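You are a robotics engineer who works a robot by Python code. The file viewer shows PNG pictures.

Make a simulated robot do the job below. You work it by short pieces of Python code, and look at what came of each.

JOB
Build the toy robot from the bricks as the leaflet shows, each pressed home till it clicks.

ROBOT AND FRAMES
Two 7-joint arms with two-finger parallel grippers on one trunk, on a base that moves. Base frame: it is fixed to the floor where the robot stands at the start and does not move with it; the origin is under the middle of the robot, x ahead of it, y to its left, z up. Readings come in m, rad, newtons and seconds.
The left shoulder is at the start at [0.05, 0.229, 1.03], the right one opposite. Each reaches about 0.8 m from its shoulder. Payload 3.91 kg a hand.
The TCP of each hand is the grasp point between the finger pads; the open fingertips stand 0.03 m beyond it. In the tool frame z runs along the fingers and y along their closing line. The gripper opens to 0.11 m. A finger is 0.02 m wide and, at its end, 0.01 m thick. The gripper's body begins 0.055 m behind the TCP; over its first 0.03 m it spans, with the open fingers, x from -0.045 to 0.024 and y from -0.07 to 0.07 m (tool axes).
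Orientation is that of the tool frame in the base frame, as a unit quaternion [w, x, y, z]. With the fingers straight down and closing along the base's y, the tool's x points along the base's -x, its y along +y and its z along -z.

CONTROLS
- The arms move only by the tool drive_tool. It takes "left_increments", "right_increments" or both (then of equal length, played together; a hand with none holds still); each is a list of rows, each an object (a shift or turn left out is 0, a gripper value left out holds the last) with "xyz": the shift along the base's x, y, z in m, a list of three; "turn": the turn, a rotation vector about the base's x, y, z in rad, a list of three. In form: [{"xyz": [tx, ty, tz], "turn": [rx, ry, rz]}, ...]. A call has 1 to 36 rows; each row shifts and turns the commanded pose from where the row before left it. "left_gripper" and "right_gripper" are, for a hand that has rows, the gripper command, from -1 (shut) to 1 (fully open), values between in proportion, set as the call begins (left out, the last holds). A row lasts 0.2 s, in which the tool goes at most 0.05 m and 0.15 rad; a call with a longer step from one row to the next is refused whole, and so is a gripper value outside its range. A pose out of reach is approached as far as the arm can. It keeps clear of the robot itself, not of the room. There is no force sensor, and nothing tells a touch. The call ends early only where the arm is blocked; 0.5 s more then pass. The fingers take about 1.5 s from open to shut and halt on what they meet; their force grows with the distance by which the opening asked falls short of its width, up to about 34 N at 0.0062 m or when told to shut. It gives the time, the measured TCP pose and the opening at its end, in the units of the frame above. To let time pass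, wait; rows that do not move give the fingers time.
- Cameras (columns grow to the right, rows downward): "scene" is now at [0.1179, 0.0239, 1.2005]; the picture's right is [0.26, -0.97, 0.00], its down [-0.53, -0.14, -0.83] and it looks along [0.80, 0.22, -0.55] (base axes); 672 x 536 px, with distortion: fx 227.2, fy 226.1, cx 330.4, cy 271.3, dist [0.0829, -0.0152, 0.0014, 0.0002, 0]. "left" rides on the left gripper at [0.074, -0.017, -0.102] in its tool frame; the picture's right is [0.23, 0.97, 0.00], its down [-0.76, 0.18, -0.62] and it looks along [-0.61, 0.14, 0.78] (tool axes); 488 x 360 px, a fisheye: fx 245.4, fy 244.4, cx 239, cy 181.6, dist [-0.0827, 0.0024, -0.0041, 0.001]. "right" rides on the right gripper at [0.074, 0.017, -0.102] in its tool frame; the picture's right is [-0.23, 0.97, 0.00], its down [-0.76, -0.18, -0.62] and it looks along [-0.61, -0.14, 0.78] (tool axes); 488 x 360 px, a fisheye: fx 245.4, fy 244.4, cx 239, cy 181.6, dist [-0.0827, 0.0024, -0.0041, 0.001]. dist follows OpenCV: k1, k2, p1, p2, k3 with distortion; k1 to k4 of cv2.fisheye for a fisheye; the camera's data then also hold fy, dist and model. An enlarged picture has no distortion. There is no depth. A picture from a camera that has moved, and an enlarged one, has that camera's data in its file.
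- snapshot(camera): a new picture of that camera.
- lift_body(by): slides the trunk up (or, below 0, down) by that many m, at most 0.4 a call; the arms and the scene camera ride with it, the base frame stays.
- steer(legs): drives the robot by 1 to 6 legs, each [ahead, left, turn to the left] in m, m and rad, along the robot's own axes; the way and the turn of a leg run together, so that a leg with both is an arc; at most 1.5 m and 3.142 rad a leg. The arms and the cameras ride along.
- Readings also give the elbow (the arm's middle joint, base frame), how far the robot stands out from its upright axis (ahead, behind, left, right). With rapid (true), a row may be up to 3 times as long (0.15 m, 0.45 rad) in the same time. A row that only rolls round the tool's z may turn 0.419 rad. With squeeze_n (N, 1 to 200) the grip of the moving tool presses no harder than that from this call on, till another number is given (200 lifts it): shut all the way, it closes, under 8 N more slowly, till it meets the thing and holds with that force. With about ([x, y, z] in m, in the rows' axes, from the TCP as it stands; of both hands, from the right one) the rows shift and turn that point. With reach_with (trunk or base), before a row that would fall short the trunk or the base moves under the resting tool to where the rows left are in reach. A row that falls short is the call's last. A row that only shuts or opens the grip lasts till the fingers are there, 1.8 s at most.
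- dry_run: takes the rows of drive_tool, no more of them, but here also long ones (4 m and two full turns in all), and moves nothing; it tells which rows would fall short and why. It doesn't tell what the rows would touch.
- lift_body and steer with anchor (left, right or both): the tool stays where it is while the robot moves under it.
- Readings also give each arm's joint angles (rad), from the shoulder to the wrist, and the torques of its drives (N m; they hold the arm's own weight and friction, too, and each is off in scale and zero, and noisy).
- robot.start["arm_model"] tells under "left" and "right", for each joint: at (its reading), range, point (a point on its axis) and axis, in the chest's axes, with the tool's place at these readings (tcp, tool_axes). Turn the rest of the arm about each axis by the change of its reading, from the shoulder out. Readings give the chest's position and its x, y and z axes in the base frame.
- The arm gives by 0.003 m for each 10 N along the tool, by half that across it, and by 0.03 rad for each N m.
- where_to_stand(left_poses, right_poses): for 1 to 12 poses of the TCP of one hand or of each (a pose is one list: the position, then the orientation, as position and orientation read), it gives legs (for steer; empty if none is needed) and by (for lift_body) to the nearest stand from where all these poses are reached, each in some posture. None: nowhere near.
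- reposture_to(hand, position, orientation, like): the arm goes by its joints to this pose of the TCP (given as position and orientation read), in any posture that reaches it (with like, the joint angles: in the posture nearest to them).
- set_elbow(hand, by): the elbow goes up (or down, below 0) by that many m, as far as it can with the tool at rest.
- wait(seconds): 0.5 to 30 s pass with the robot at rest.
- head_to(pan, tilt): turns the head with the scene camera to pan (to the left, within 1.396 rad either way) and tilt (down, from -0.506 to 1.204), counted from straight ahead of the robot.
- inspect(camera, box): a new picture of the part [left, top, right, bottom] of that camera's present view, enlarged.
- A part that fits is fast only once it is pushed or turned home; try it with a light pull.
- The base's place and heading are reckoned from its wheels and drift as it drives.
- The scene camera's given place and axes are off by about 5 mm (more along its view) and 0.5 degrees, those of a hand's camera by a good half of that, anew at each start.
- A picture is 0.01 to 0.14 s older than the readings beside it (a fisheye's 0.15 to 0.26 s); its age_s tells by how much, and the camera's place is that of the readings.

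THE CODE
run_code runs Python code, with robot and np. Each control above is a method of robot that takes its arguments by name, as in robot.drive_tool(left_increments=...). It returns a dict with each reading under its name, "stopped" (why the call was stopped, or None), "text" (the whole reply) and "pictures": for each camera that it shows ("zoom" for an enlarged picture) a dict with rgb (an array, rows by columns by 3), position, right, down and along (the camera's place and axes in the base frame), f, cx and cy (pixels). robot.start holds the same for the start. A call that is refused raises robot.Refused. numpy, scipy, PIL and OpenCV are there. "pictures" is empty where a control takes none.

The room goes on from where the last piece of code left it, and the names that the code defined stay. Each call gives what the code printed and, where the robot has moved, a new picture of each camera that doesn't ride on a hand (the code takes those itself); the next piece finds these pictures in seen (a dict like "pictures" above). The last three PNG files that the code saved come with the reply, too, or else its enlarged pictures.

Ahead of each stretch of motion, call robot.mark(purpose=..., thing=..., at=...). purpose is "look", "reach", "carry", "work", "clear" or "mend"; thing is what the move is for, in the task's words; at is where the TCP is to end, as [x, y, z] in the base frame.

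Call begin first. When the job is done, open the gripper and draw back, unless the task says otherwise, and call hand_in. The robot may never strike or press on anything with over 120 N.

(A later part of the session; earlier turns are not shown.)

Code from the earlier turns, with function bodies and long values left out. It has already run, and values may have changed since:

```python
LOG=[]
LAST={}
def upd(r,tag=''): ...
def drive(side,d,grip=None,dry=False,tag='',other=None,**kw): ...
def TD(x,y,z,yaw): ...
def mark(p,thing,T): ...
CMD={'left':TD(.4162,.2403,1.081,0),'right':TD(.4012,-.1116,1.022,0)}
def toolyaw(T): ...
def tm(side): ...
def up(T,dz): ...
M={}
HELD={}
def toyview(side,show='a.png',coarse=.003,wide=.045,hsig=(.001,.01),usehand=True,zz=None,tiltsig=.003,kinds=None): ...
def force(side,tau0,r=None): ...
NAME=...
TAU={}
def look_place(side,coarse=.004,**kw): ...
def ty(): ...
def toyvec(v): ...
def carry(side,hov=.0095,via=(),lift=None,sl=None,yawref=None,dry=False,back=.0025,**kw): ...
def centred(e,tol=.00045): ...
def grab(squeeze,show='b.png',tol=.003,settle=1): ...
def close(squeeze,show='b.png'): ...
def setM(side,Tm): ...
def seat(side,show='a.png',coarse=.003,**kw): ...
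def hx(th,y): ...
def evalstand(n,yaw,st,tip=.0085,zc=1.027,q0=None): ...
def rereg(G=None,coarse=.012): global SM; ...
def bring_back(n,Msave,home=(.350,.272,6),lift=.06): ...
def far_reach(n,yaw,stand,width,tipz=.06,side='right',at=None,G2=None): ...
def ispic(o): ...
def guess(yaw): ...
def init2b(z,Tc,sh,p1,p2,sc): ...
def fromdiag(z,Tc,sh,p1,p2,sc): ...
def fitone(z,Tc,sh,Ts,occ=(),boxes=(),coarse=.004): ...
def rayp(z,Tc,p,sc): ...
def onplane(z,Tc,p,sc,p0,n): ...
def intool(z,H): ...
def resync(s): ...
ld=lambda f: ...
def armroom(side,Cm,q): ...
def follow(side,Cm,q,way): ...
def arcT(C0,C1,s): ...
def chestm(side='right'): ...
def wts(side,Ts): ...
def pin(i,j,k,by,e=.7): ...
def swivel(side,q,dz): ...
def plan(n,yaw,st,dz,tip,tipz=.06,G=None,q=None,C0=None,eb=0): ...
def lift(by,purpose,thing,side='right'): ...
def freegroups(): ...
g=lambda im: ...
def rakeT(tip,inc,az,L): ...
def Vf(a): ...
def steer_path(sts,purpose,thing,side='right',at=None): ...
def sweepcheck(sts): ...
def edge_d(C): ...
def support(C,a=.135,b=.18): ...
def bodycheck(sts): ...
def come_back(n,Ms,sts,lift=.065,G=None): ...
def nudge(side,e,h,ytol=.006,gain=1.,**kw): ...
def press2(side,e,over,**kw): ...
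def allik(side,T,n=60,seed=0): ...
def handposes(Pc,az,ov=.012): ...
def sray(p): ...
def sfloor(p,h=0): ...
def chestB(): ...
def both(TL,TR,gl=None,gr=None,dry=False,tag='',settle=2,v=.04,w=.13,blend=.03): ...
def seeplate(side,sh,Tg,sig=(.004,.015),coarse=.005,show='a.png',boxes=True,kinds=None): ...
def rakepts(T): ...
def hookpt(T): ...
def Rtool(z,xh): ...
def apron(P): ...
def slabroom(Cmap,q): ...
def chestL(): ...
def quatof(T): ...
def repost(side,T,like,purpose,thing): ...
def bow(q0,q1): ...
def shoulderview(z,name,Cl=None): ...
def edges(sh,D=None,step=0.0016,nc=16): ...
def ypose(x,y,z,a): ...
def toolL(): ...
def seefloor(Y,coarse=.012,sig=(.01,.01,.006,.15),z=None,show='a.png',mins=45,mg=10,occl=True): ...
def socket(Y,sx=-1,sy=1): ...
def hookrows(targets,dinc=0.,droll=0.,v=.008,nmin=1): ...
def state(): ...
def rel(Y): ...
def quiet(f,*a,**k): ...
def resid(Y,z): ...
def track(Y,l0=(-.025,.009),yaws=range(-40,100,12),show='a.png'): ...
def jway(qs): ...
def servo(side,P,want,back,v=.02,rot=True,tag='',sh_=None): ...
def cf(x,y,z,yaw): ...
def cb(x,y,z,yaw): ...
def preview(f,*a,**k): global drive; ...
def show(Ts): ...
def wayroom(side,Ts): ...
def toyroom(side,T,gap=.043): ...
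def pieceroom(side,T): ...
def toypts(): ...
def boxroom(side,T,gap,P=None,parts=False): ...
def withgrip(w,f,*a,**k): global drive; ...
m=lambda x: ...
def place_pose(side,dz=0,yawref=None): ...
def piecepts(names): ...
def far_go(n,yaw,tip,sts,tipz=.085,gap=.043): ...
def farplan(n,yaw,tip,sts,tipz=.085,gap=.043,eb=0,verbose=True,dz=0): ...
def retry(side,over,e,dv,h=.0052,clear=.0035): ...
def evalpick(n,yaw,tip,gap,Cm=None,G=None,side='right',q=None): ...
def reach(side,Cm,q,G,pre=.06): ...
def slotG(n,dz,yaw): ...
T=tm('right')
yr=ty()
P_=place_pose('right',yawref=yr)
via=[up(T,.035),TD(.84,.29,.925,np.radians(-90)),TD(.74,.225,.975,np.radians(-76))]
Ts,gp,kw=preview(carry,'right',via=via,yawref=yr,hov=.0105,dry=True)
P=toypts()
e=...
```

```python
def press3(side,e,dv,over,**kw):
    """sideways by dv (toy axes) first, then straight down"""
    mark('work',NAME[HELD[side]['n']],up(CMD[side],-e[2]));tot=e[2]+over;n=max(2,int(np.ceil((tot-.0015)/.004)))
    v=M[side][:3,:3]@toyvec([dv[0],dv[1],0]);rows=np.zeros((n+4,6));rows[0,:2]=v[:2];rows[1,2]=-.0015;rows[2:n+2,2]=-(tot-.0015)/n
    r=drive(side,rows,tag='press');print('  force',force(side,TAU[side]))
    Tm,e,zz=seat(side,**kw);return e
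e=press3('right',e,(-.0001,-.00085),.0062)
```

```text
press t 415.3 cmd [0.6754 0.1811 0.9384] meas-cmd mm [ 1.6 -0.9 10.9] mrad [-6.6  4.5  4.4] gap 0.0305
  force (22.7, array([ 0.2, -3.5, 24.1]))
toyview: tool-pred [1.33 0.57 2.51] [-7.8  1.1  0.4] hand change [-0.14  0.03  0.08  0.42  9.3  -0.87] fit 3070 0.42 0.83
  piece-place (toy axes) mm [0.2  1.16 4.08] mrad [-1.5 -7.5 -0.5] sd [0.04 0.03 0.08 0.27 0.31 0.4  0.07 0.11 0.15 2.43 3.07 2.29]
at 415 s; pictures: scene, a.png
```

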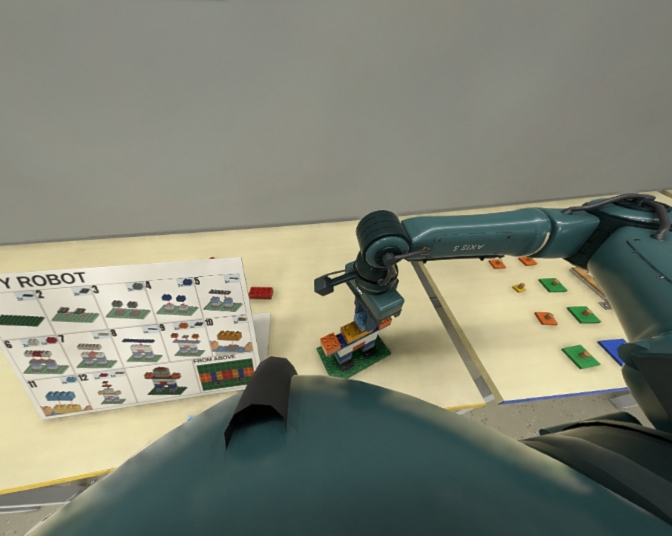

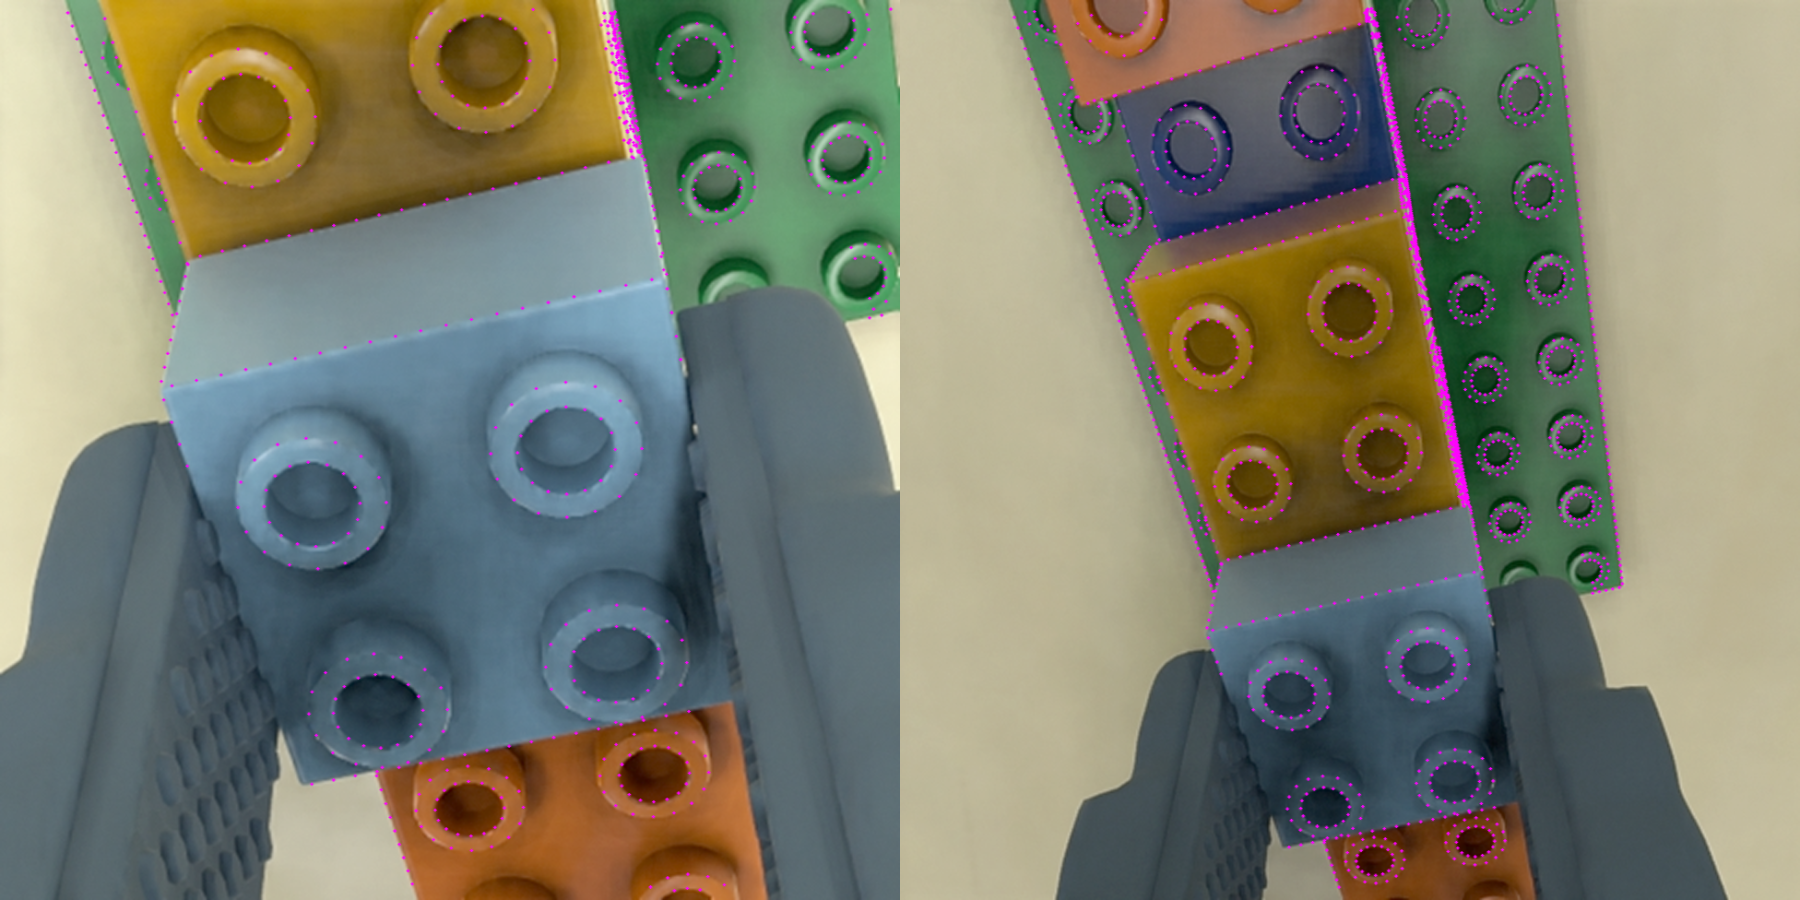

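```python
e=retry('right',.0062,e,(-.0001,-.0006),h=.0056);print(centred(e,.0006))
```

```text
retry t 416.6 cmd [0.6748 0.181  0.9502] meas-cmd mm [ 1.4 -1.6  0.6] mrad [-4.4  7.8  6.1] gap 0.0305
toyview: tool-pred [ 0.78 -0.72  0.16] [-5.3  2.4  1.3] hand change [-0.02 -0.08 -0.05 -0.32  0.6   0.65] fit 3376 0.46 0.78
  piece-place (toy axes) mm [ 1.04 -0.02  5.79] mrad [-2.3 -5.   0.9] sd [0.04 0.04 0.09 0.32 0.33 0.42 0.09 0.11 0.15 2.39 3.68 2.35]
  NOT centred [ 0.99 -0.02]
False
at 417 s; pictures: scene, a.png
```

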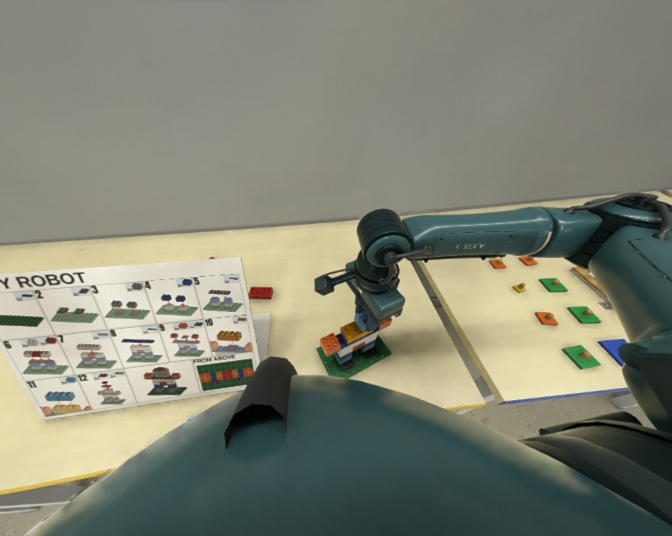

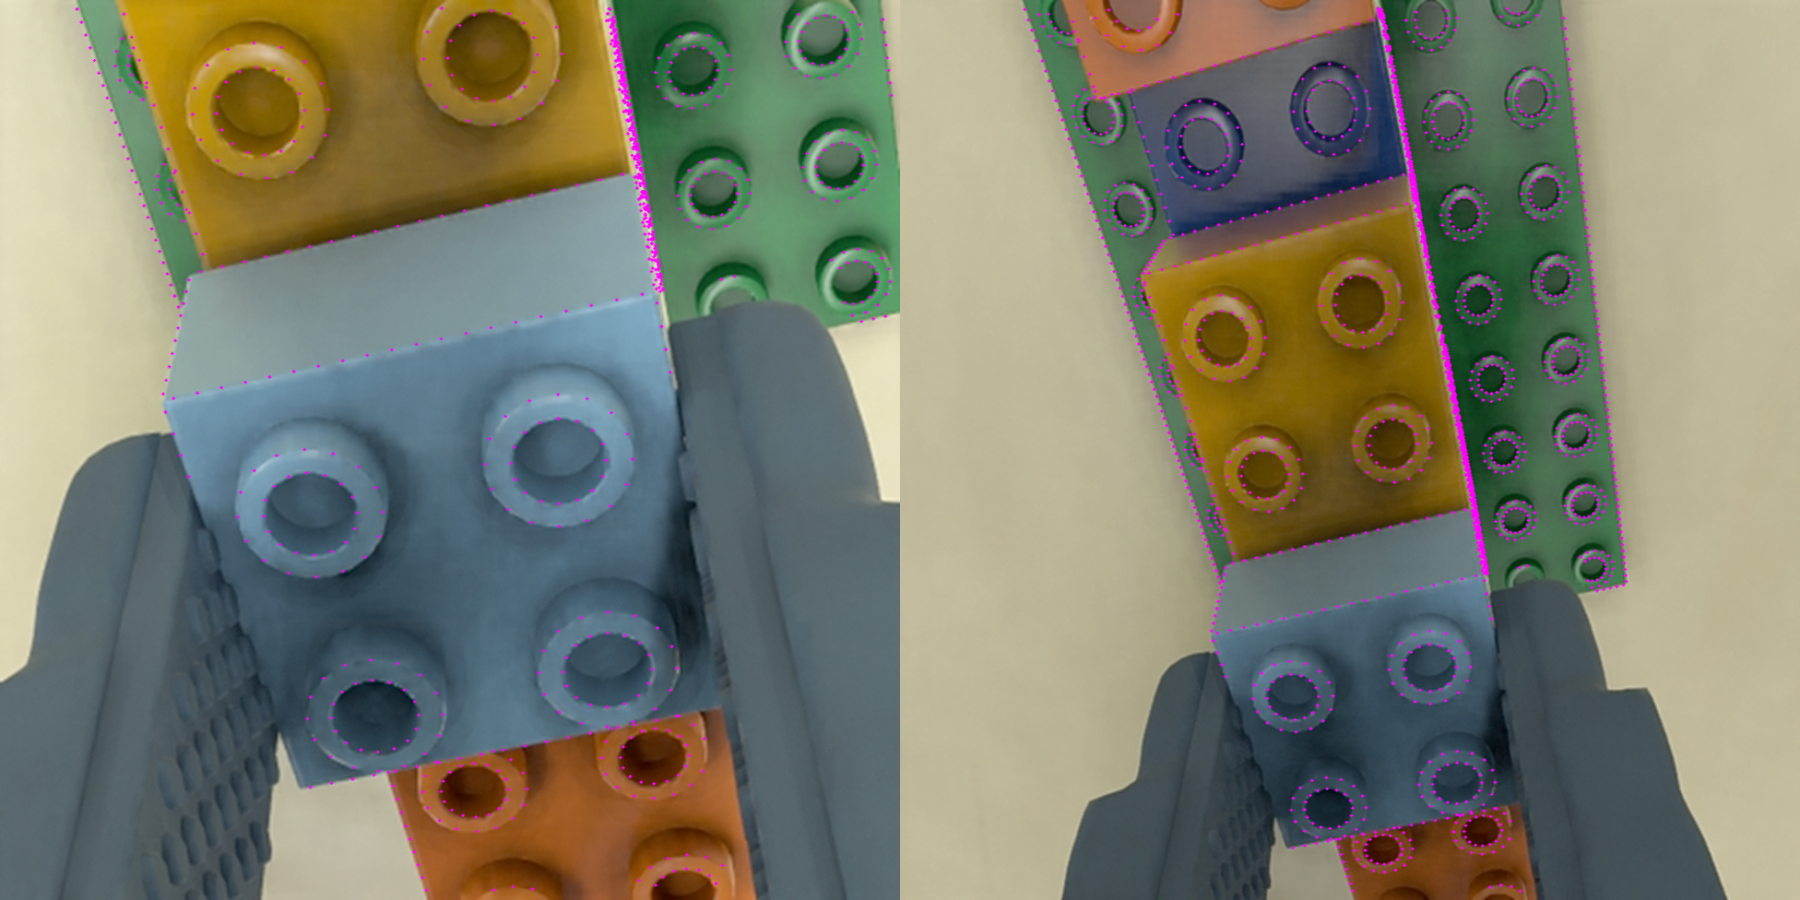

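```python
e=nudge('right',e,.0052,gain=.8)
if centred(e,.0006): e=press2('right',e,.0062)
```

```text
trim t 417.3 cmd [0.6745 0.1818 0.9496] meas-cmd mm [ 0.2 -1.7  1.1] mrad [-4.4  7.8  4.8] gap 0.0305
toyview: tool-pred [ 0.38  0.98 -0.51] [-5.7  4.8 -0.8] hand change [-0.03  0.01  0.05 -0.68  1.65 -0.7 ] fit 3316 0.44 0.81
  piece-place (toy axes) mm [-0.54  0.59  4.73] mrad [-6.3 -5.2 -0.5] sd [0.04 0.03 0.08 0.26 0.3  0.38 0.1  0.11 0.15 2.39 4.05 2.44]
  NOT centred [-0.59  0.59]
at 417 s; pictures: scene, a.png
```

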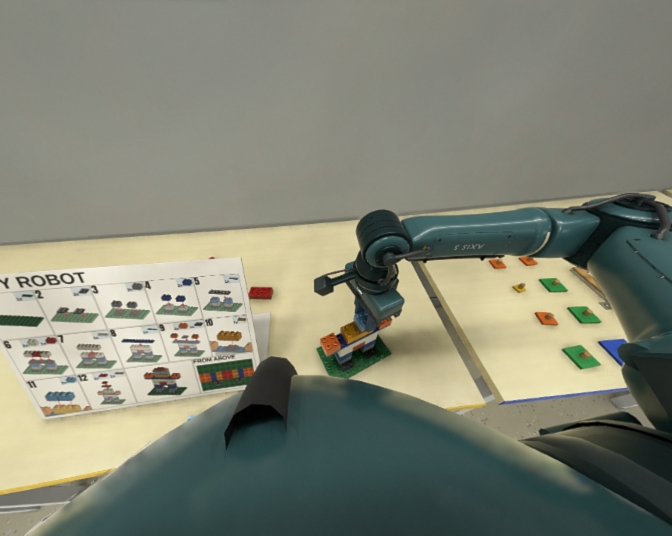

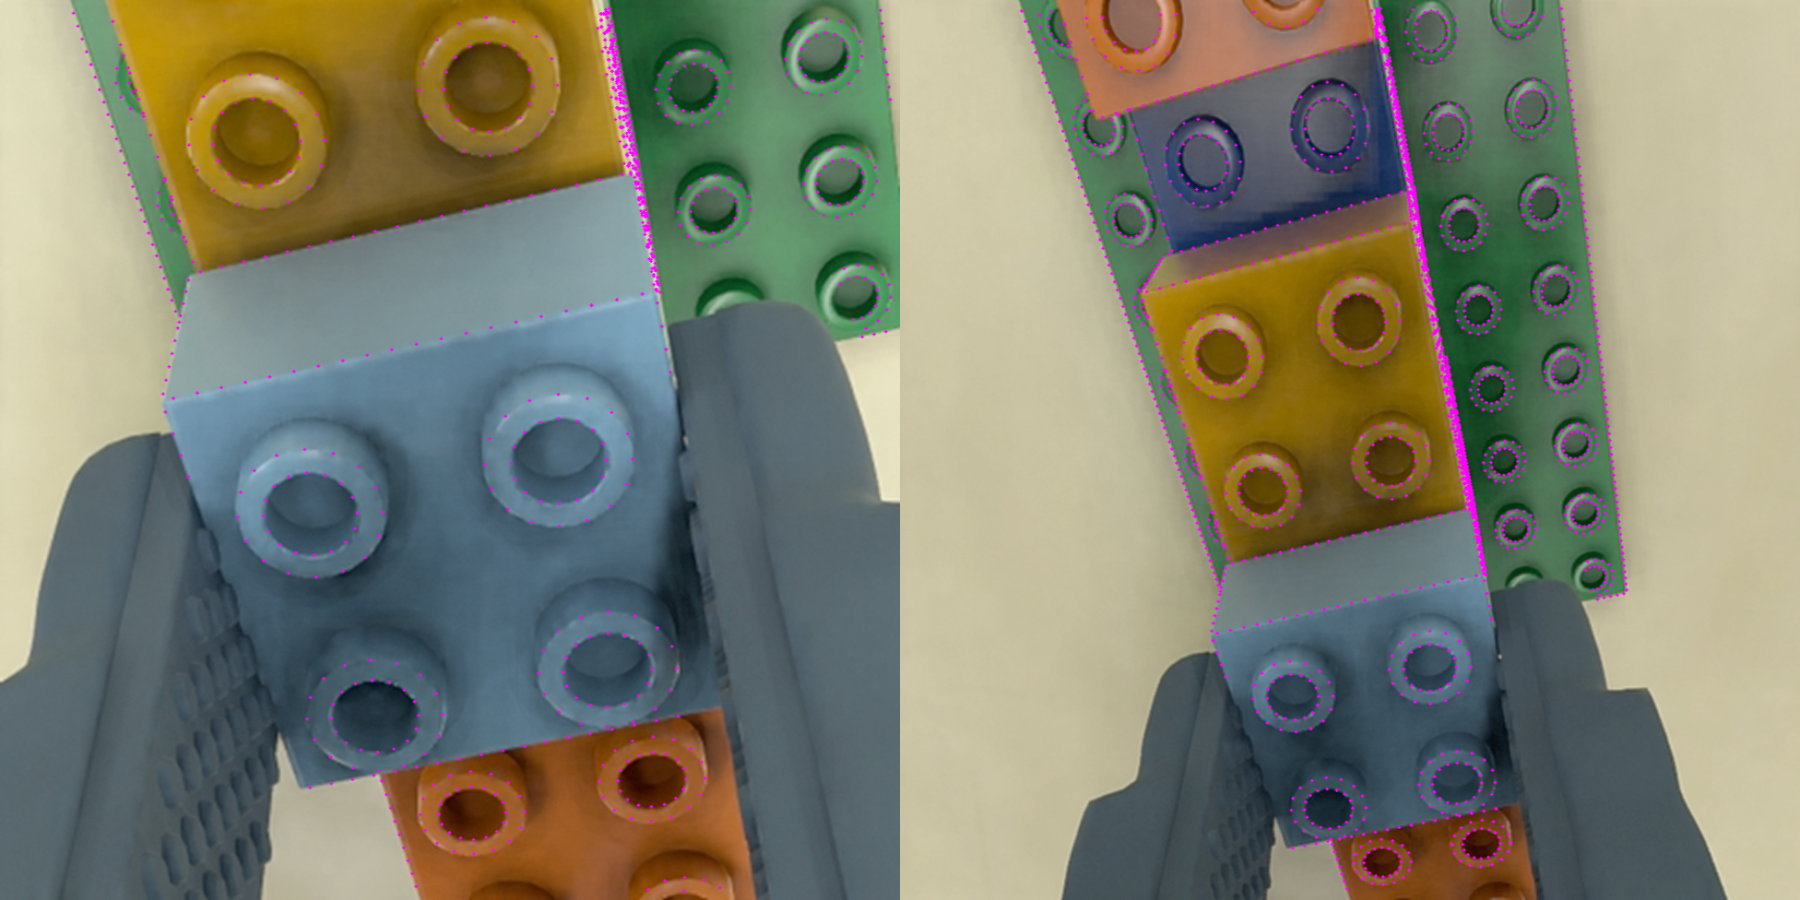

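```python
for i in range(2):
    Tm,e,zz=toyview('right',coarse=.0015,show=None)
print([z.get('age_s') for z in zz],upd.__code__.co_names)
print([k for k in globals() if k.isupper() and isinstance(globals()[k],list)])
```

```text
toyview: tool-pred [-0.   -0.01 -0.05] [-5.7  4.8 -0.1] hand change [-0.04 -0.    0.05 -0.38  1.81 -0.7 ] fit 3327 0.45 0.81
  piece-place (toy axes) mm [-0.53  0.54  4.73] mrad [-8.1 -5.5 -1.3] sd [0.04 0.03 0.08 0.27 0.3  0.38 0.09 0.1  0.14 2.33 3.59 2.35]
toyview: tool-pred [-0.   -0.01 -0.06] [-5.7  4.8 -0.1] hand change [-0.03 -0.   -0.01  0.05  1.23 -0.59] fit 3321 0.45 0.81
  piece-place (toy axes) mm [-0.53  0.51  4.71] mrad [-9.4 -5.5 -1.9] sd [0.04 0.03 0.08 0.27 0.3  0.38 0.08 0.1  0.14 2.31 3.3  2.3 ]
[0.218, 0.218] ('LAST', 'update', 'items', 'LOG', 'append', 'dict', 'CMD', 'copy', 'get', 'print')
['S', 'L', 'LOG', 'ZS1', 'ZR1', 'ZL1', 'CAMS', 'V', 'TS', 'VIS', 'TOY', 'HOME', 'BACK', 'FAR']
at 417 s; pictures: 1233_zoom.png, 1234_zoom.png, 1235_zoom.png
```

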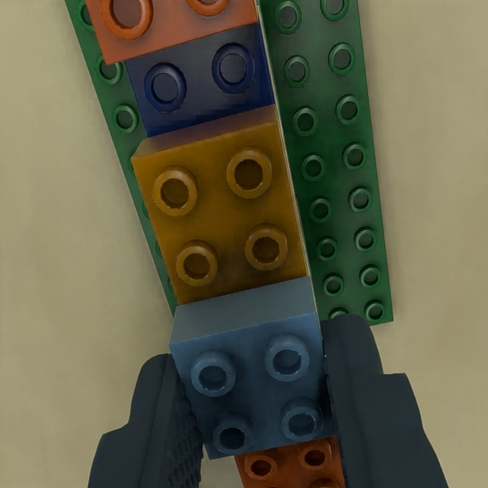

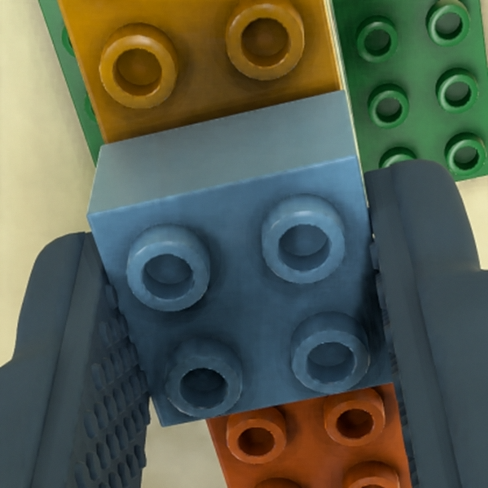

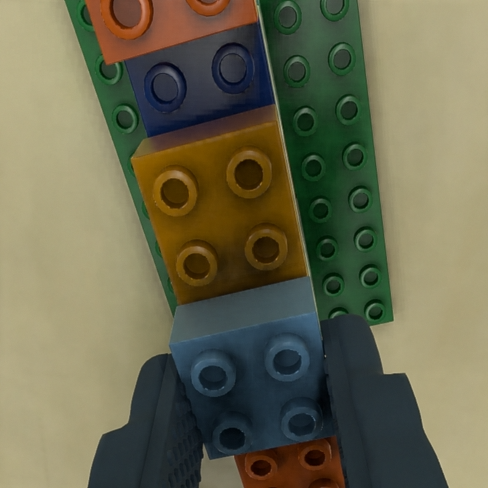

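```python
setM('right',Tm)
e=nudge('right',e,.0053,gain=.8)
if centred(e,.0006): e=press3('right',e,(0,0),.0062)
```

```text
trim t 418.0 cmd [0.6743 0.1812 0.9502] meas-cmd mm [ 0.7 -2.8 -0.4] mrad [-4.4  7.8  5.7] gap 0.0305
toyview: tool-pred [-1.18 -0.51 -0.52] [-5.   1.6 -0.2] hand change [ 0.09  0.06  0.04  1.03 -3.11  0.35] fit 3415 0.33 0.86
  piece-place (toy axes) mm [-0.08 -0.97  4.81] mrad [-3.1 -5.  -1.8] sd [0.04 0.03 0.09 0.28 0.33 0.37 0.08 0.11 0.15 2.43 3.28 2.36]
  NOT centred [-0.13 -0.97]
at 418 s; pictures: scene, a.png
```

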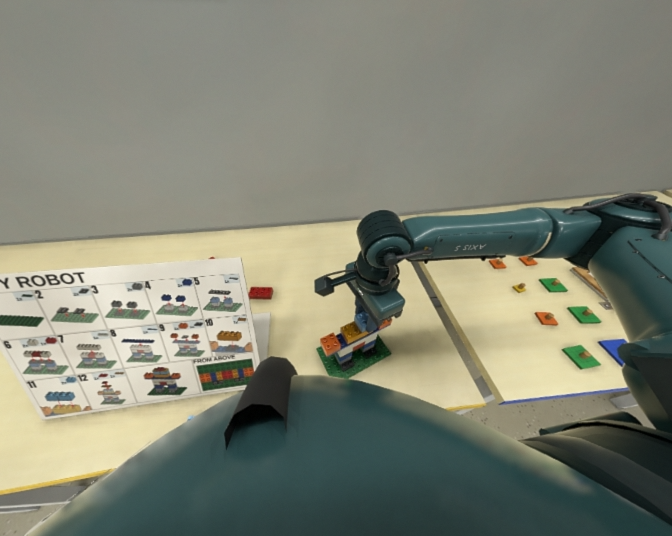

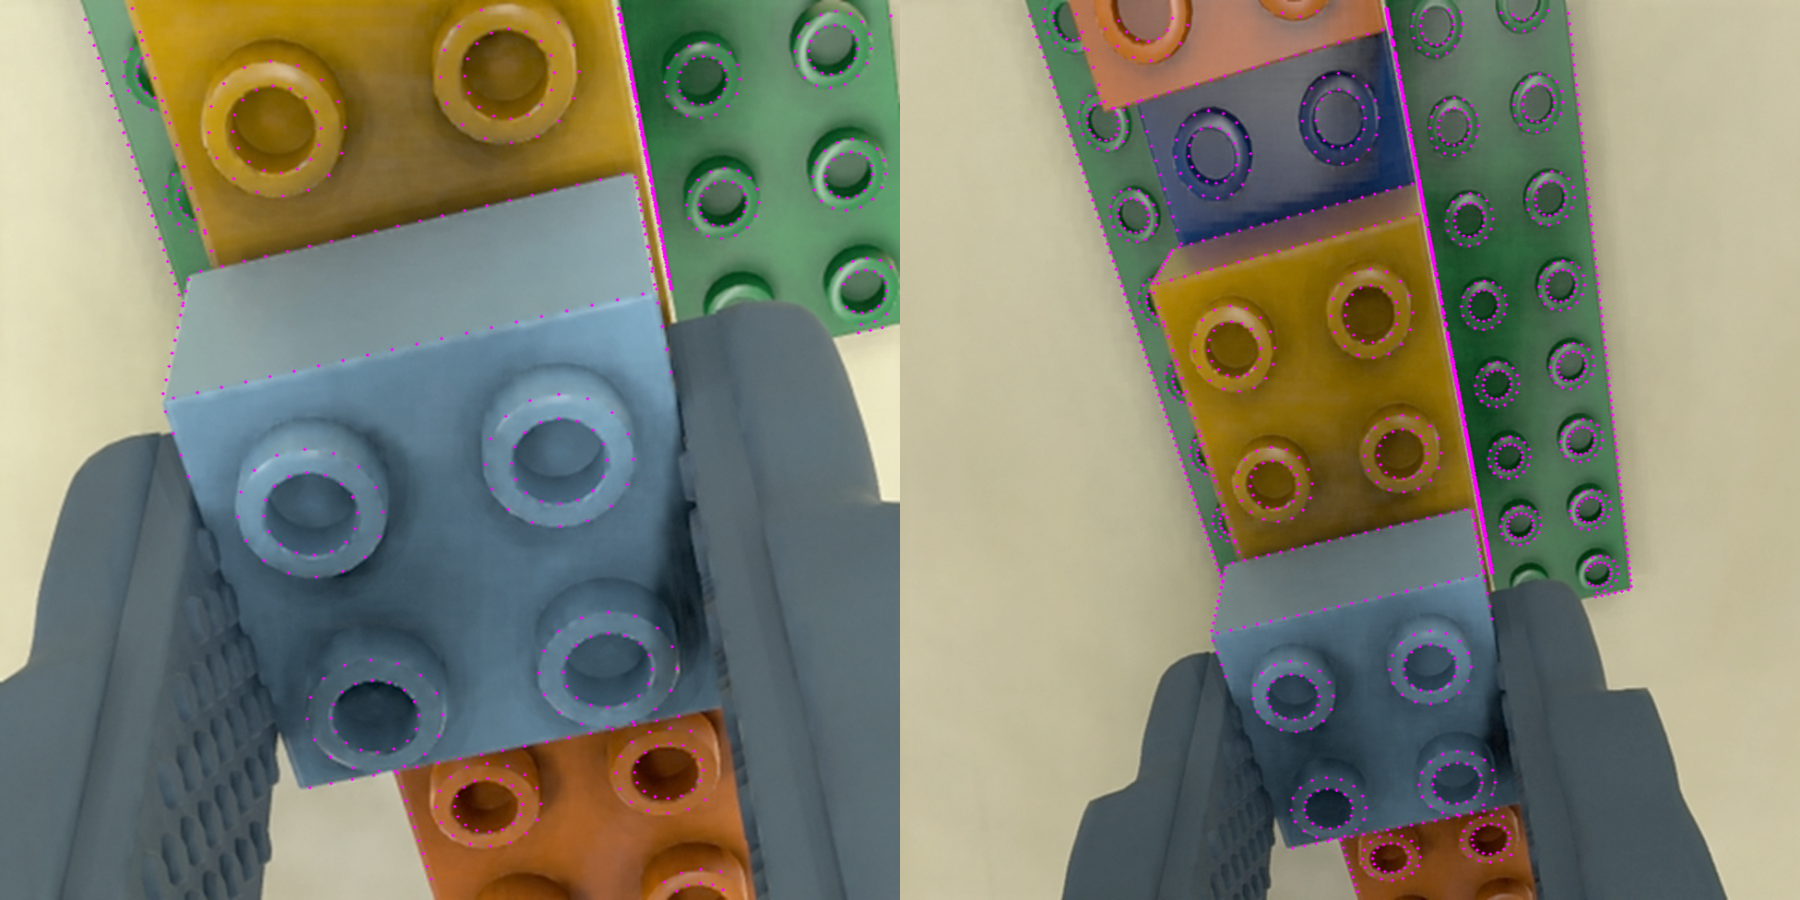

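```python
print(LOG[-1].keys() if isinstance(LOG[-1],dict) else type(LOG[-1]))
print({k:(v_ if not isinstance(v_,(dict,np.ndarray)) else type(v_)) for k,v_ in LOG[-1].items()})
```

```text
<class 'tuple'>
Traceback (most recent call last):
  File "code231", line 3, in <module>
    print({k:(v_ if not isinstance(v_,(dict,np.ndarray)) else type(v_)) for k,v_ in LOG[-1].items()})
                                                                                    ^^^^^^^^^^^^^
AttributeError: 'tuple' object has no attribute 'items'
at 418 s; pictures: none, as the robot has not moved
```

```python
print([type(x_) for x_ in LOG[-1]],[list(x_.keys())[:30] for x_ in LOG[-1] if isinstance(x_,dict)])
for L_ in LOG[-32:]:
    tag=L_[0];d_=[x_ for x_ in L_ if isinstance(x_,dict) and 'right_joint angles' in x_]
    if not d_: continue
    d_=d_[0];print(f"{tag:12s}",d_['time_s'],d_['right_joint angles'],d_['right_position'],d_.get('chest position'))
```

```text
[<class 'str'>, <class 'dict'>, <class 'dict'>] [['stopped', 'time_s', 'left_position', 'left_orientation', 'left_finger_gap', 'left_joint angles', 'left_joint torques', 'left_elbow', 'right_position', 'right_orientation', 'right_finger_gap', 'right_joint angles', 'right_joint torques', 'right_elbow', 'trunk travel left (down, up)', 'robot x, y, heading', 'stands out', 'chest position', 'chest axes', 'head pan, tilt', 'arm_model', "left joints allow a turn about the tool's z of", "right joints allow a turn about the tool's z of", 'stopped in leg 2', 'cut short'], ['left', 'right']]
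press        372.1 [1.454, 0.463, -1.531, 2.194, -1.67, 1.627, -1.7] [0.6449, 0.2554, 0.918] [0.3309, 0.2701, 1.1279]
pull         373.0 [1.457, 0.463, -1.522, 2.194, -1.66, 1.627, -1.7] [0.6442, 0.2569, 0.9234] [0.3315, 0.2702, 1.128]
set down     373.5 [1.454, 0.463, -1.529, 2.196, -1.669, 1.627, -1.698] [0.6457, 0.2574, 0.9187] [0.3313, 0.2703, 1.1282]
open         374.1 [1.454, 0.463, -1.529, 2.196, -1.669, 1.627, -1.7] [0.6456, 0.2572, 0.9188] [0.3314, 0.2703, 1.1281]
lift_body    375.4 [1.454, 0.463, -1.541, 2.194, -1.676, 1.618, -1.698] [0.645, 0.2565, 0.9785] [0.3325, 0.2703, 1.1901]
stretch      378.9 [1.267, 1.309, -1.527, 1.288, -1.583, 1.312, -2.231] [0.8279, -0.2252, 0.8953] [0.333, 0.2704, 1.1911]
steer        382.9 [1.267, 1.309, -1.527, 1.29, -1.583, 1.312, -2.231] [0.9243, 0.654, 0.8947] [0.289, 0.3553, 1.1915]
down         384.8 [1.114, 1.239, -1.562, 1.187, -1.555, 1.124, -2.267] [0.9243, 0.6464, 0.8191] [0.2892, 0.3553, 1.1915]
close        385.7 [1.114, 1.239, -1.562, 1.187, -1.555, 1.124, -2.257] [0.9242, 0.6464, 0.8191] [0.2892, 0.3553, 1.1915]
lift         387.1 [1.216, 1.321, -1.504, 1.299, -1.587, 1.283, -2.225] [0.924, 0.6476, 0.8828] [0.2892, 0.3554, 1.1915]
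steer        391.0 [1.216, 1.321, -1.504, 1.299, -1.587, 1.283, -2.225] [0.8288, -0.2227, 0.883] [0.335, 0.2717, 1.1909]
carry yel    395.1 [1.278, 0.703, -1.511, 2.246, -1.824, 1.616, -0.293] [0.6669, 0.1964, 0.9384] [0.3359, 0.2715, 1.1931]
trim         395.9 [1.271, 0.703, -1.518, 2.236, -1.836, 1.606, -0.318] [0.6697, 0.1966, 0.933] [0.3359, 0.2715, 1.1931]
trim         396.5 [1.271, 0.703, -1.52, 2.239, -1.836, 1.607, -0.314] [0.6687, 0.1965, 0.9327] [0.3359, 0.2715, 1.1931]
trim         397.2 [1.267, 0.703, -1.52, 2.236, -1.84, 1.604, -0.318] [0.6702, 0.1953, 0.931] [0.3359, 0.2715, 1.1931]
trim         397.9 [1.269, 0.703, -1.52, 2.236, -1.84, 1.606, -0.318] [0.6703, 0.1953, 0.9312] [0.3359, 0.2715, 1.1931]
press        399.2 [1.286, 0.698, -1.541, 2.225, -1.831, 1.592, -0.318] [0.6693, 0.197, 0.9315] [0.3343, 0.2716, 1.1919]
retry        400.5 [1.29, 0.703, -1.538, 2.236, -1.827, 1.593, -0.312] [0.6694, 0.1971, 0.9321] [0.3358, 0.2705, 1.1921]
press        401.8 [1.276, 0.702, -1.546, 2.231, -1.85, 1.585, -0.318] [0.6688, 0.1966, 0.9273] [0.3354, 0.2712, 1.1934]
pull         402.7 [1.279, 0.703, -1.541, 2.234, -1.84, 1.588, -0.314] [0.6691, 0.1964, 0.9289] [0.3354, 0.2719, 1.1917]
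set down     403.3 [1.278, 0.703, -1.545, 2.234, -1.845, 1.587, -0.314] [0.669, 0.1964, 0.9285] [0.3354, 0.2719, 1.1918]
open         403.9 [1.278, 0.703, -1.545, 2.234, -1.845, 1.587, -0.314] [0.6691, 0.1964, 0.9285] [0.3353, 0.2719, 1.1919]
hover lb1    406.9 [1.257, -0.131, -1.51, 0.595, -1.831, 1.377, -0.555] [0.8974, 0.3587, 0.8442] [0.3353, 0.2718, 1.1918]
down         408.0 [1.215, -0.178, -1.52, 0.489, -1.838, 1.323, -0.597] [0.8965, 0.3577, 0.8177] [0.3353, 0.2719, 1.1918]
close        408.9 [1.215, -0.178, -1.52, 0.489, -1.838, 1.323, -0.597] [0.8965, 0.3577, 0.8176] [0.3353, 0.2719, 1.1918]
carry lb1    412.4 [1.318, 0.759, -1.484, 2.265, -1.761, 1.625, -0.344] [0.6725, 0.1827, 0.9549] [0.3354, 0.2719, 1.1918]
trim         413.1 [1.311, 0.771, -1.489, 2.257, -1.77, 1.616, -0.365] [0.6762, 0.1777, 0.9511] [0.3354, 0.272, 1.1918]
trim         413.8 [1.311, 0.768, -1.489, 2.251, -1.772, 1.616, -0.367] [0.6761, 0.1798, 0.951] [0.3353, 0.2719, 1.1918]
press        415.3 [1.306, 0.766, -1.491, 2.25, -1.778, 1.616, -0.367] [0.677, 0.1802, 0.9493] [0.3349, 0.2717, 1.192]
retry        416.6 [1.309, 0.77, -1.485, 2.255, -1.77, 1.618, -0.365] [0.6762, 0.1794, 0.9508] [0.3359, 0.2714, 1.1916]
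trim         417.3 [1.307, 0.766, -1.487, 2.253, -1.773, 1.618, -0.363] [0.6747, 0.1801, 0.9507] [0.3359, 0.2714, 1.1916]
trim         418.0 [1.307, 0.77, -1.487, 2.258, -1.773, 1.618, -0.361] [0.675, 0.1784, 0.9498] [0.336, 0.2714, 1.1916]
at 418 s; pictures: none, as the robot has not moved
```

```python
e=nudge('right',e,.0049,gain=.45)
if centred(e,.0006): e=press3('right',e,(0,0),.0062)
```

```text
trim t 418.7 cmd [0.6747 0.1813 0.9503] meas-cmd mm [ 1.6 -1.7  0.8] mrad [-4.4  7.8  5.9] gap 0.0305
toyview: tool-pred [-0.47 -0.07  0.97] [-4.8  2.1  0.2] hand change [ 0.02 -0.01 -0.01 -0.06 -0.71  0.11] fit 3424 0.31 0.86
  piece-place (toy axes) mm [-0.14 -0.99  5.85] mrad [-2.7 -4.7 -1.5] sd [0.04 0.03 0.09 0.28 0.32 0.37 0.07 0.11 0.15 2.45 3.22 2.34]
  NOT centred [-0.19 -0.99]
at 419 s; pictures: scene, a.png
```

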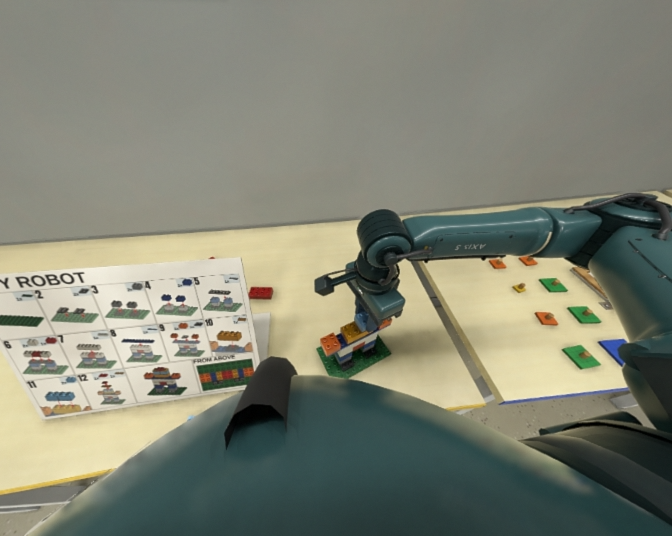

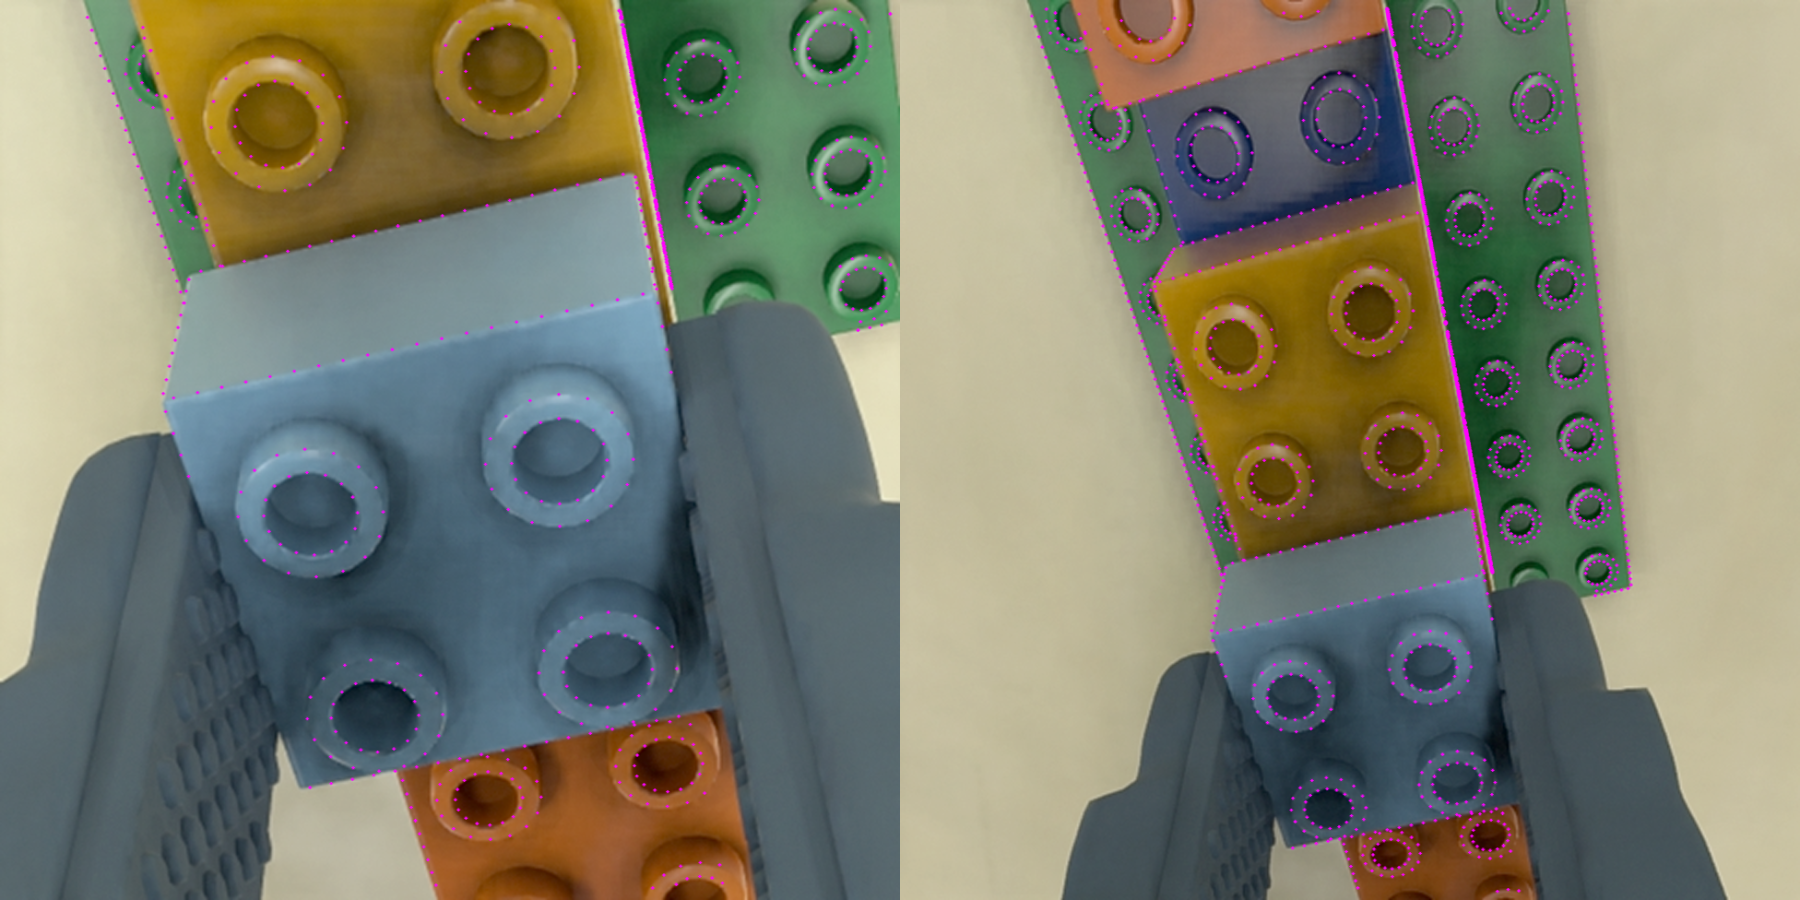

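```python
e=nudge('right',e,.0050,gain=.45)
if centred(e,.00065): e=press3('right',e,(0,0),.0062)
print(LAST['right_joint angles'])
```

```text
trim t 419.4 cmd [0.6752 0.1814 0.9495] meas-cmd mm [ 0.8 -1.4  0.5] mrad [-4.4  7.8  5.7] gap 0.0305
toyview: tool-pred [-0.46 -0.08 -0.18] [-5.   2.1 -0.1] hand change [ 0.01 -0.05 -0.07 -0.26 -1.02  0.53] fit 3409 0.31 0.86
  piece-place (toy axes) mm [-0.1  -0.99  4.75] mrad [-1.8 -5.2 -1. ] sd [0.04 0.03 0.09 0.28 0.32 0.37 0.07 0.1  0.15 2.38 3.23 2.32]
  NOT centred [-0.15 -0.99]
[1.307, 0.77, -1.487, 2.258, -1.773, 1.618, -0.361]
at 419 s; pictures: scene, a.png
```

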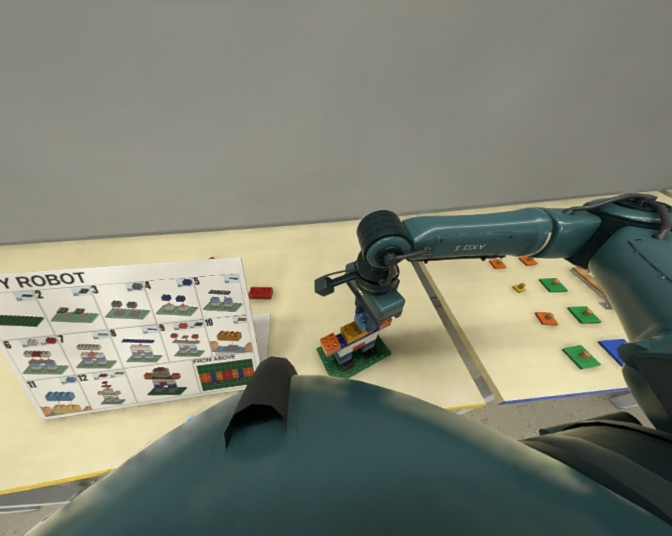

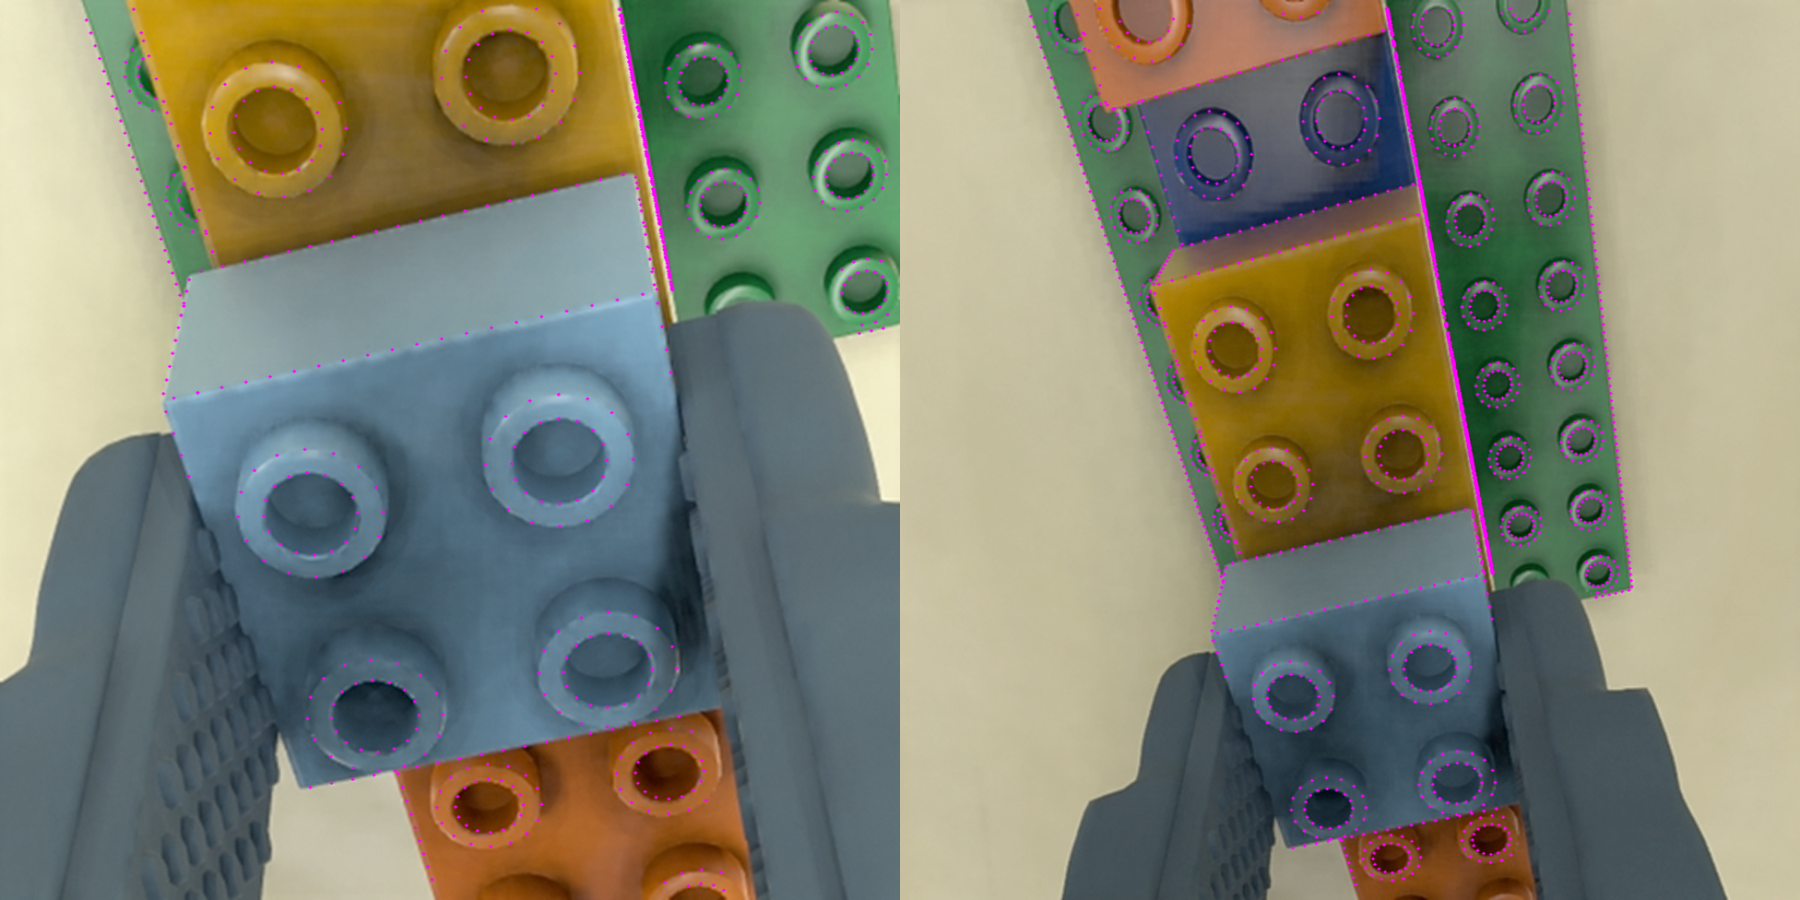

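```python
e=nudge('right',e,.0049,gain=.4)
if centred(e,.0007): e=press3('right',e,(0,0),.0062)
print(LAST['right_joint angles'])
```

```text
trim t 420.1 cmd [0.6756 0.1815 0.9496] meas-cmd mm [ 1.5 -2.7  0.8] mrad [-4.4  7.8  5.8] gap 0.0305
toyview: tool-pred [ 0.34 -0.21 -0.23] [-4.1  0.7  0.6] hand change [-0.15 -0.05 -0.07 -0.66  4.99 -0.4 ] fit 3381 0.42 0.82
  piece-place (toy axes) mm [ 0.33 -0.44  4.6 ] mrad [-5.1 -5.6 -0.9] sd [0.04 0.04 0.09 0.33 0.34 0.41 0.07 0.1  0.14 2.28 3.11 2.24]
  centred [ 0.28 -0.44]
press t 421.6 cmd [0.6756 0.1815 0.9388] meas-cmd mm [ 0.5 -2.5  6. ] mrad [-6.7  4.5  5.3] gap 0.0305
  force (10.6, array([-1.1, -1.9, 11.9]))
toyview: tool-pred [-0.27 -0.18 -1.72] [-4.6 -2.7 -0.2] hand change [-0.03  0.06 -0.03  1.36  0.32 -0.74] fit 3226 0.34 0.86
  piece-place (toy axes) mm [ 0.21 -0.32 -0.26] mrad [-2.5 -6.  -1. ] sd [0.04 0.03 0.09 0.29 0.32 0.39 0.09 0.13 0.16 2.88 3.54 2.32]
[1.297, 0.768, -1.494, 2.25, -1.791, 1.609, -0.368]
at 422 s; pictures: scene, a.png
```

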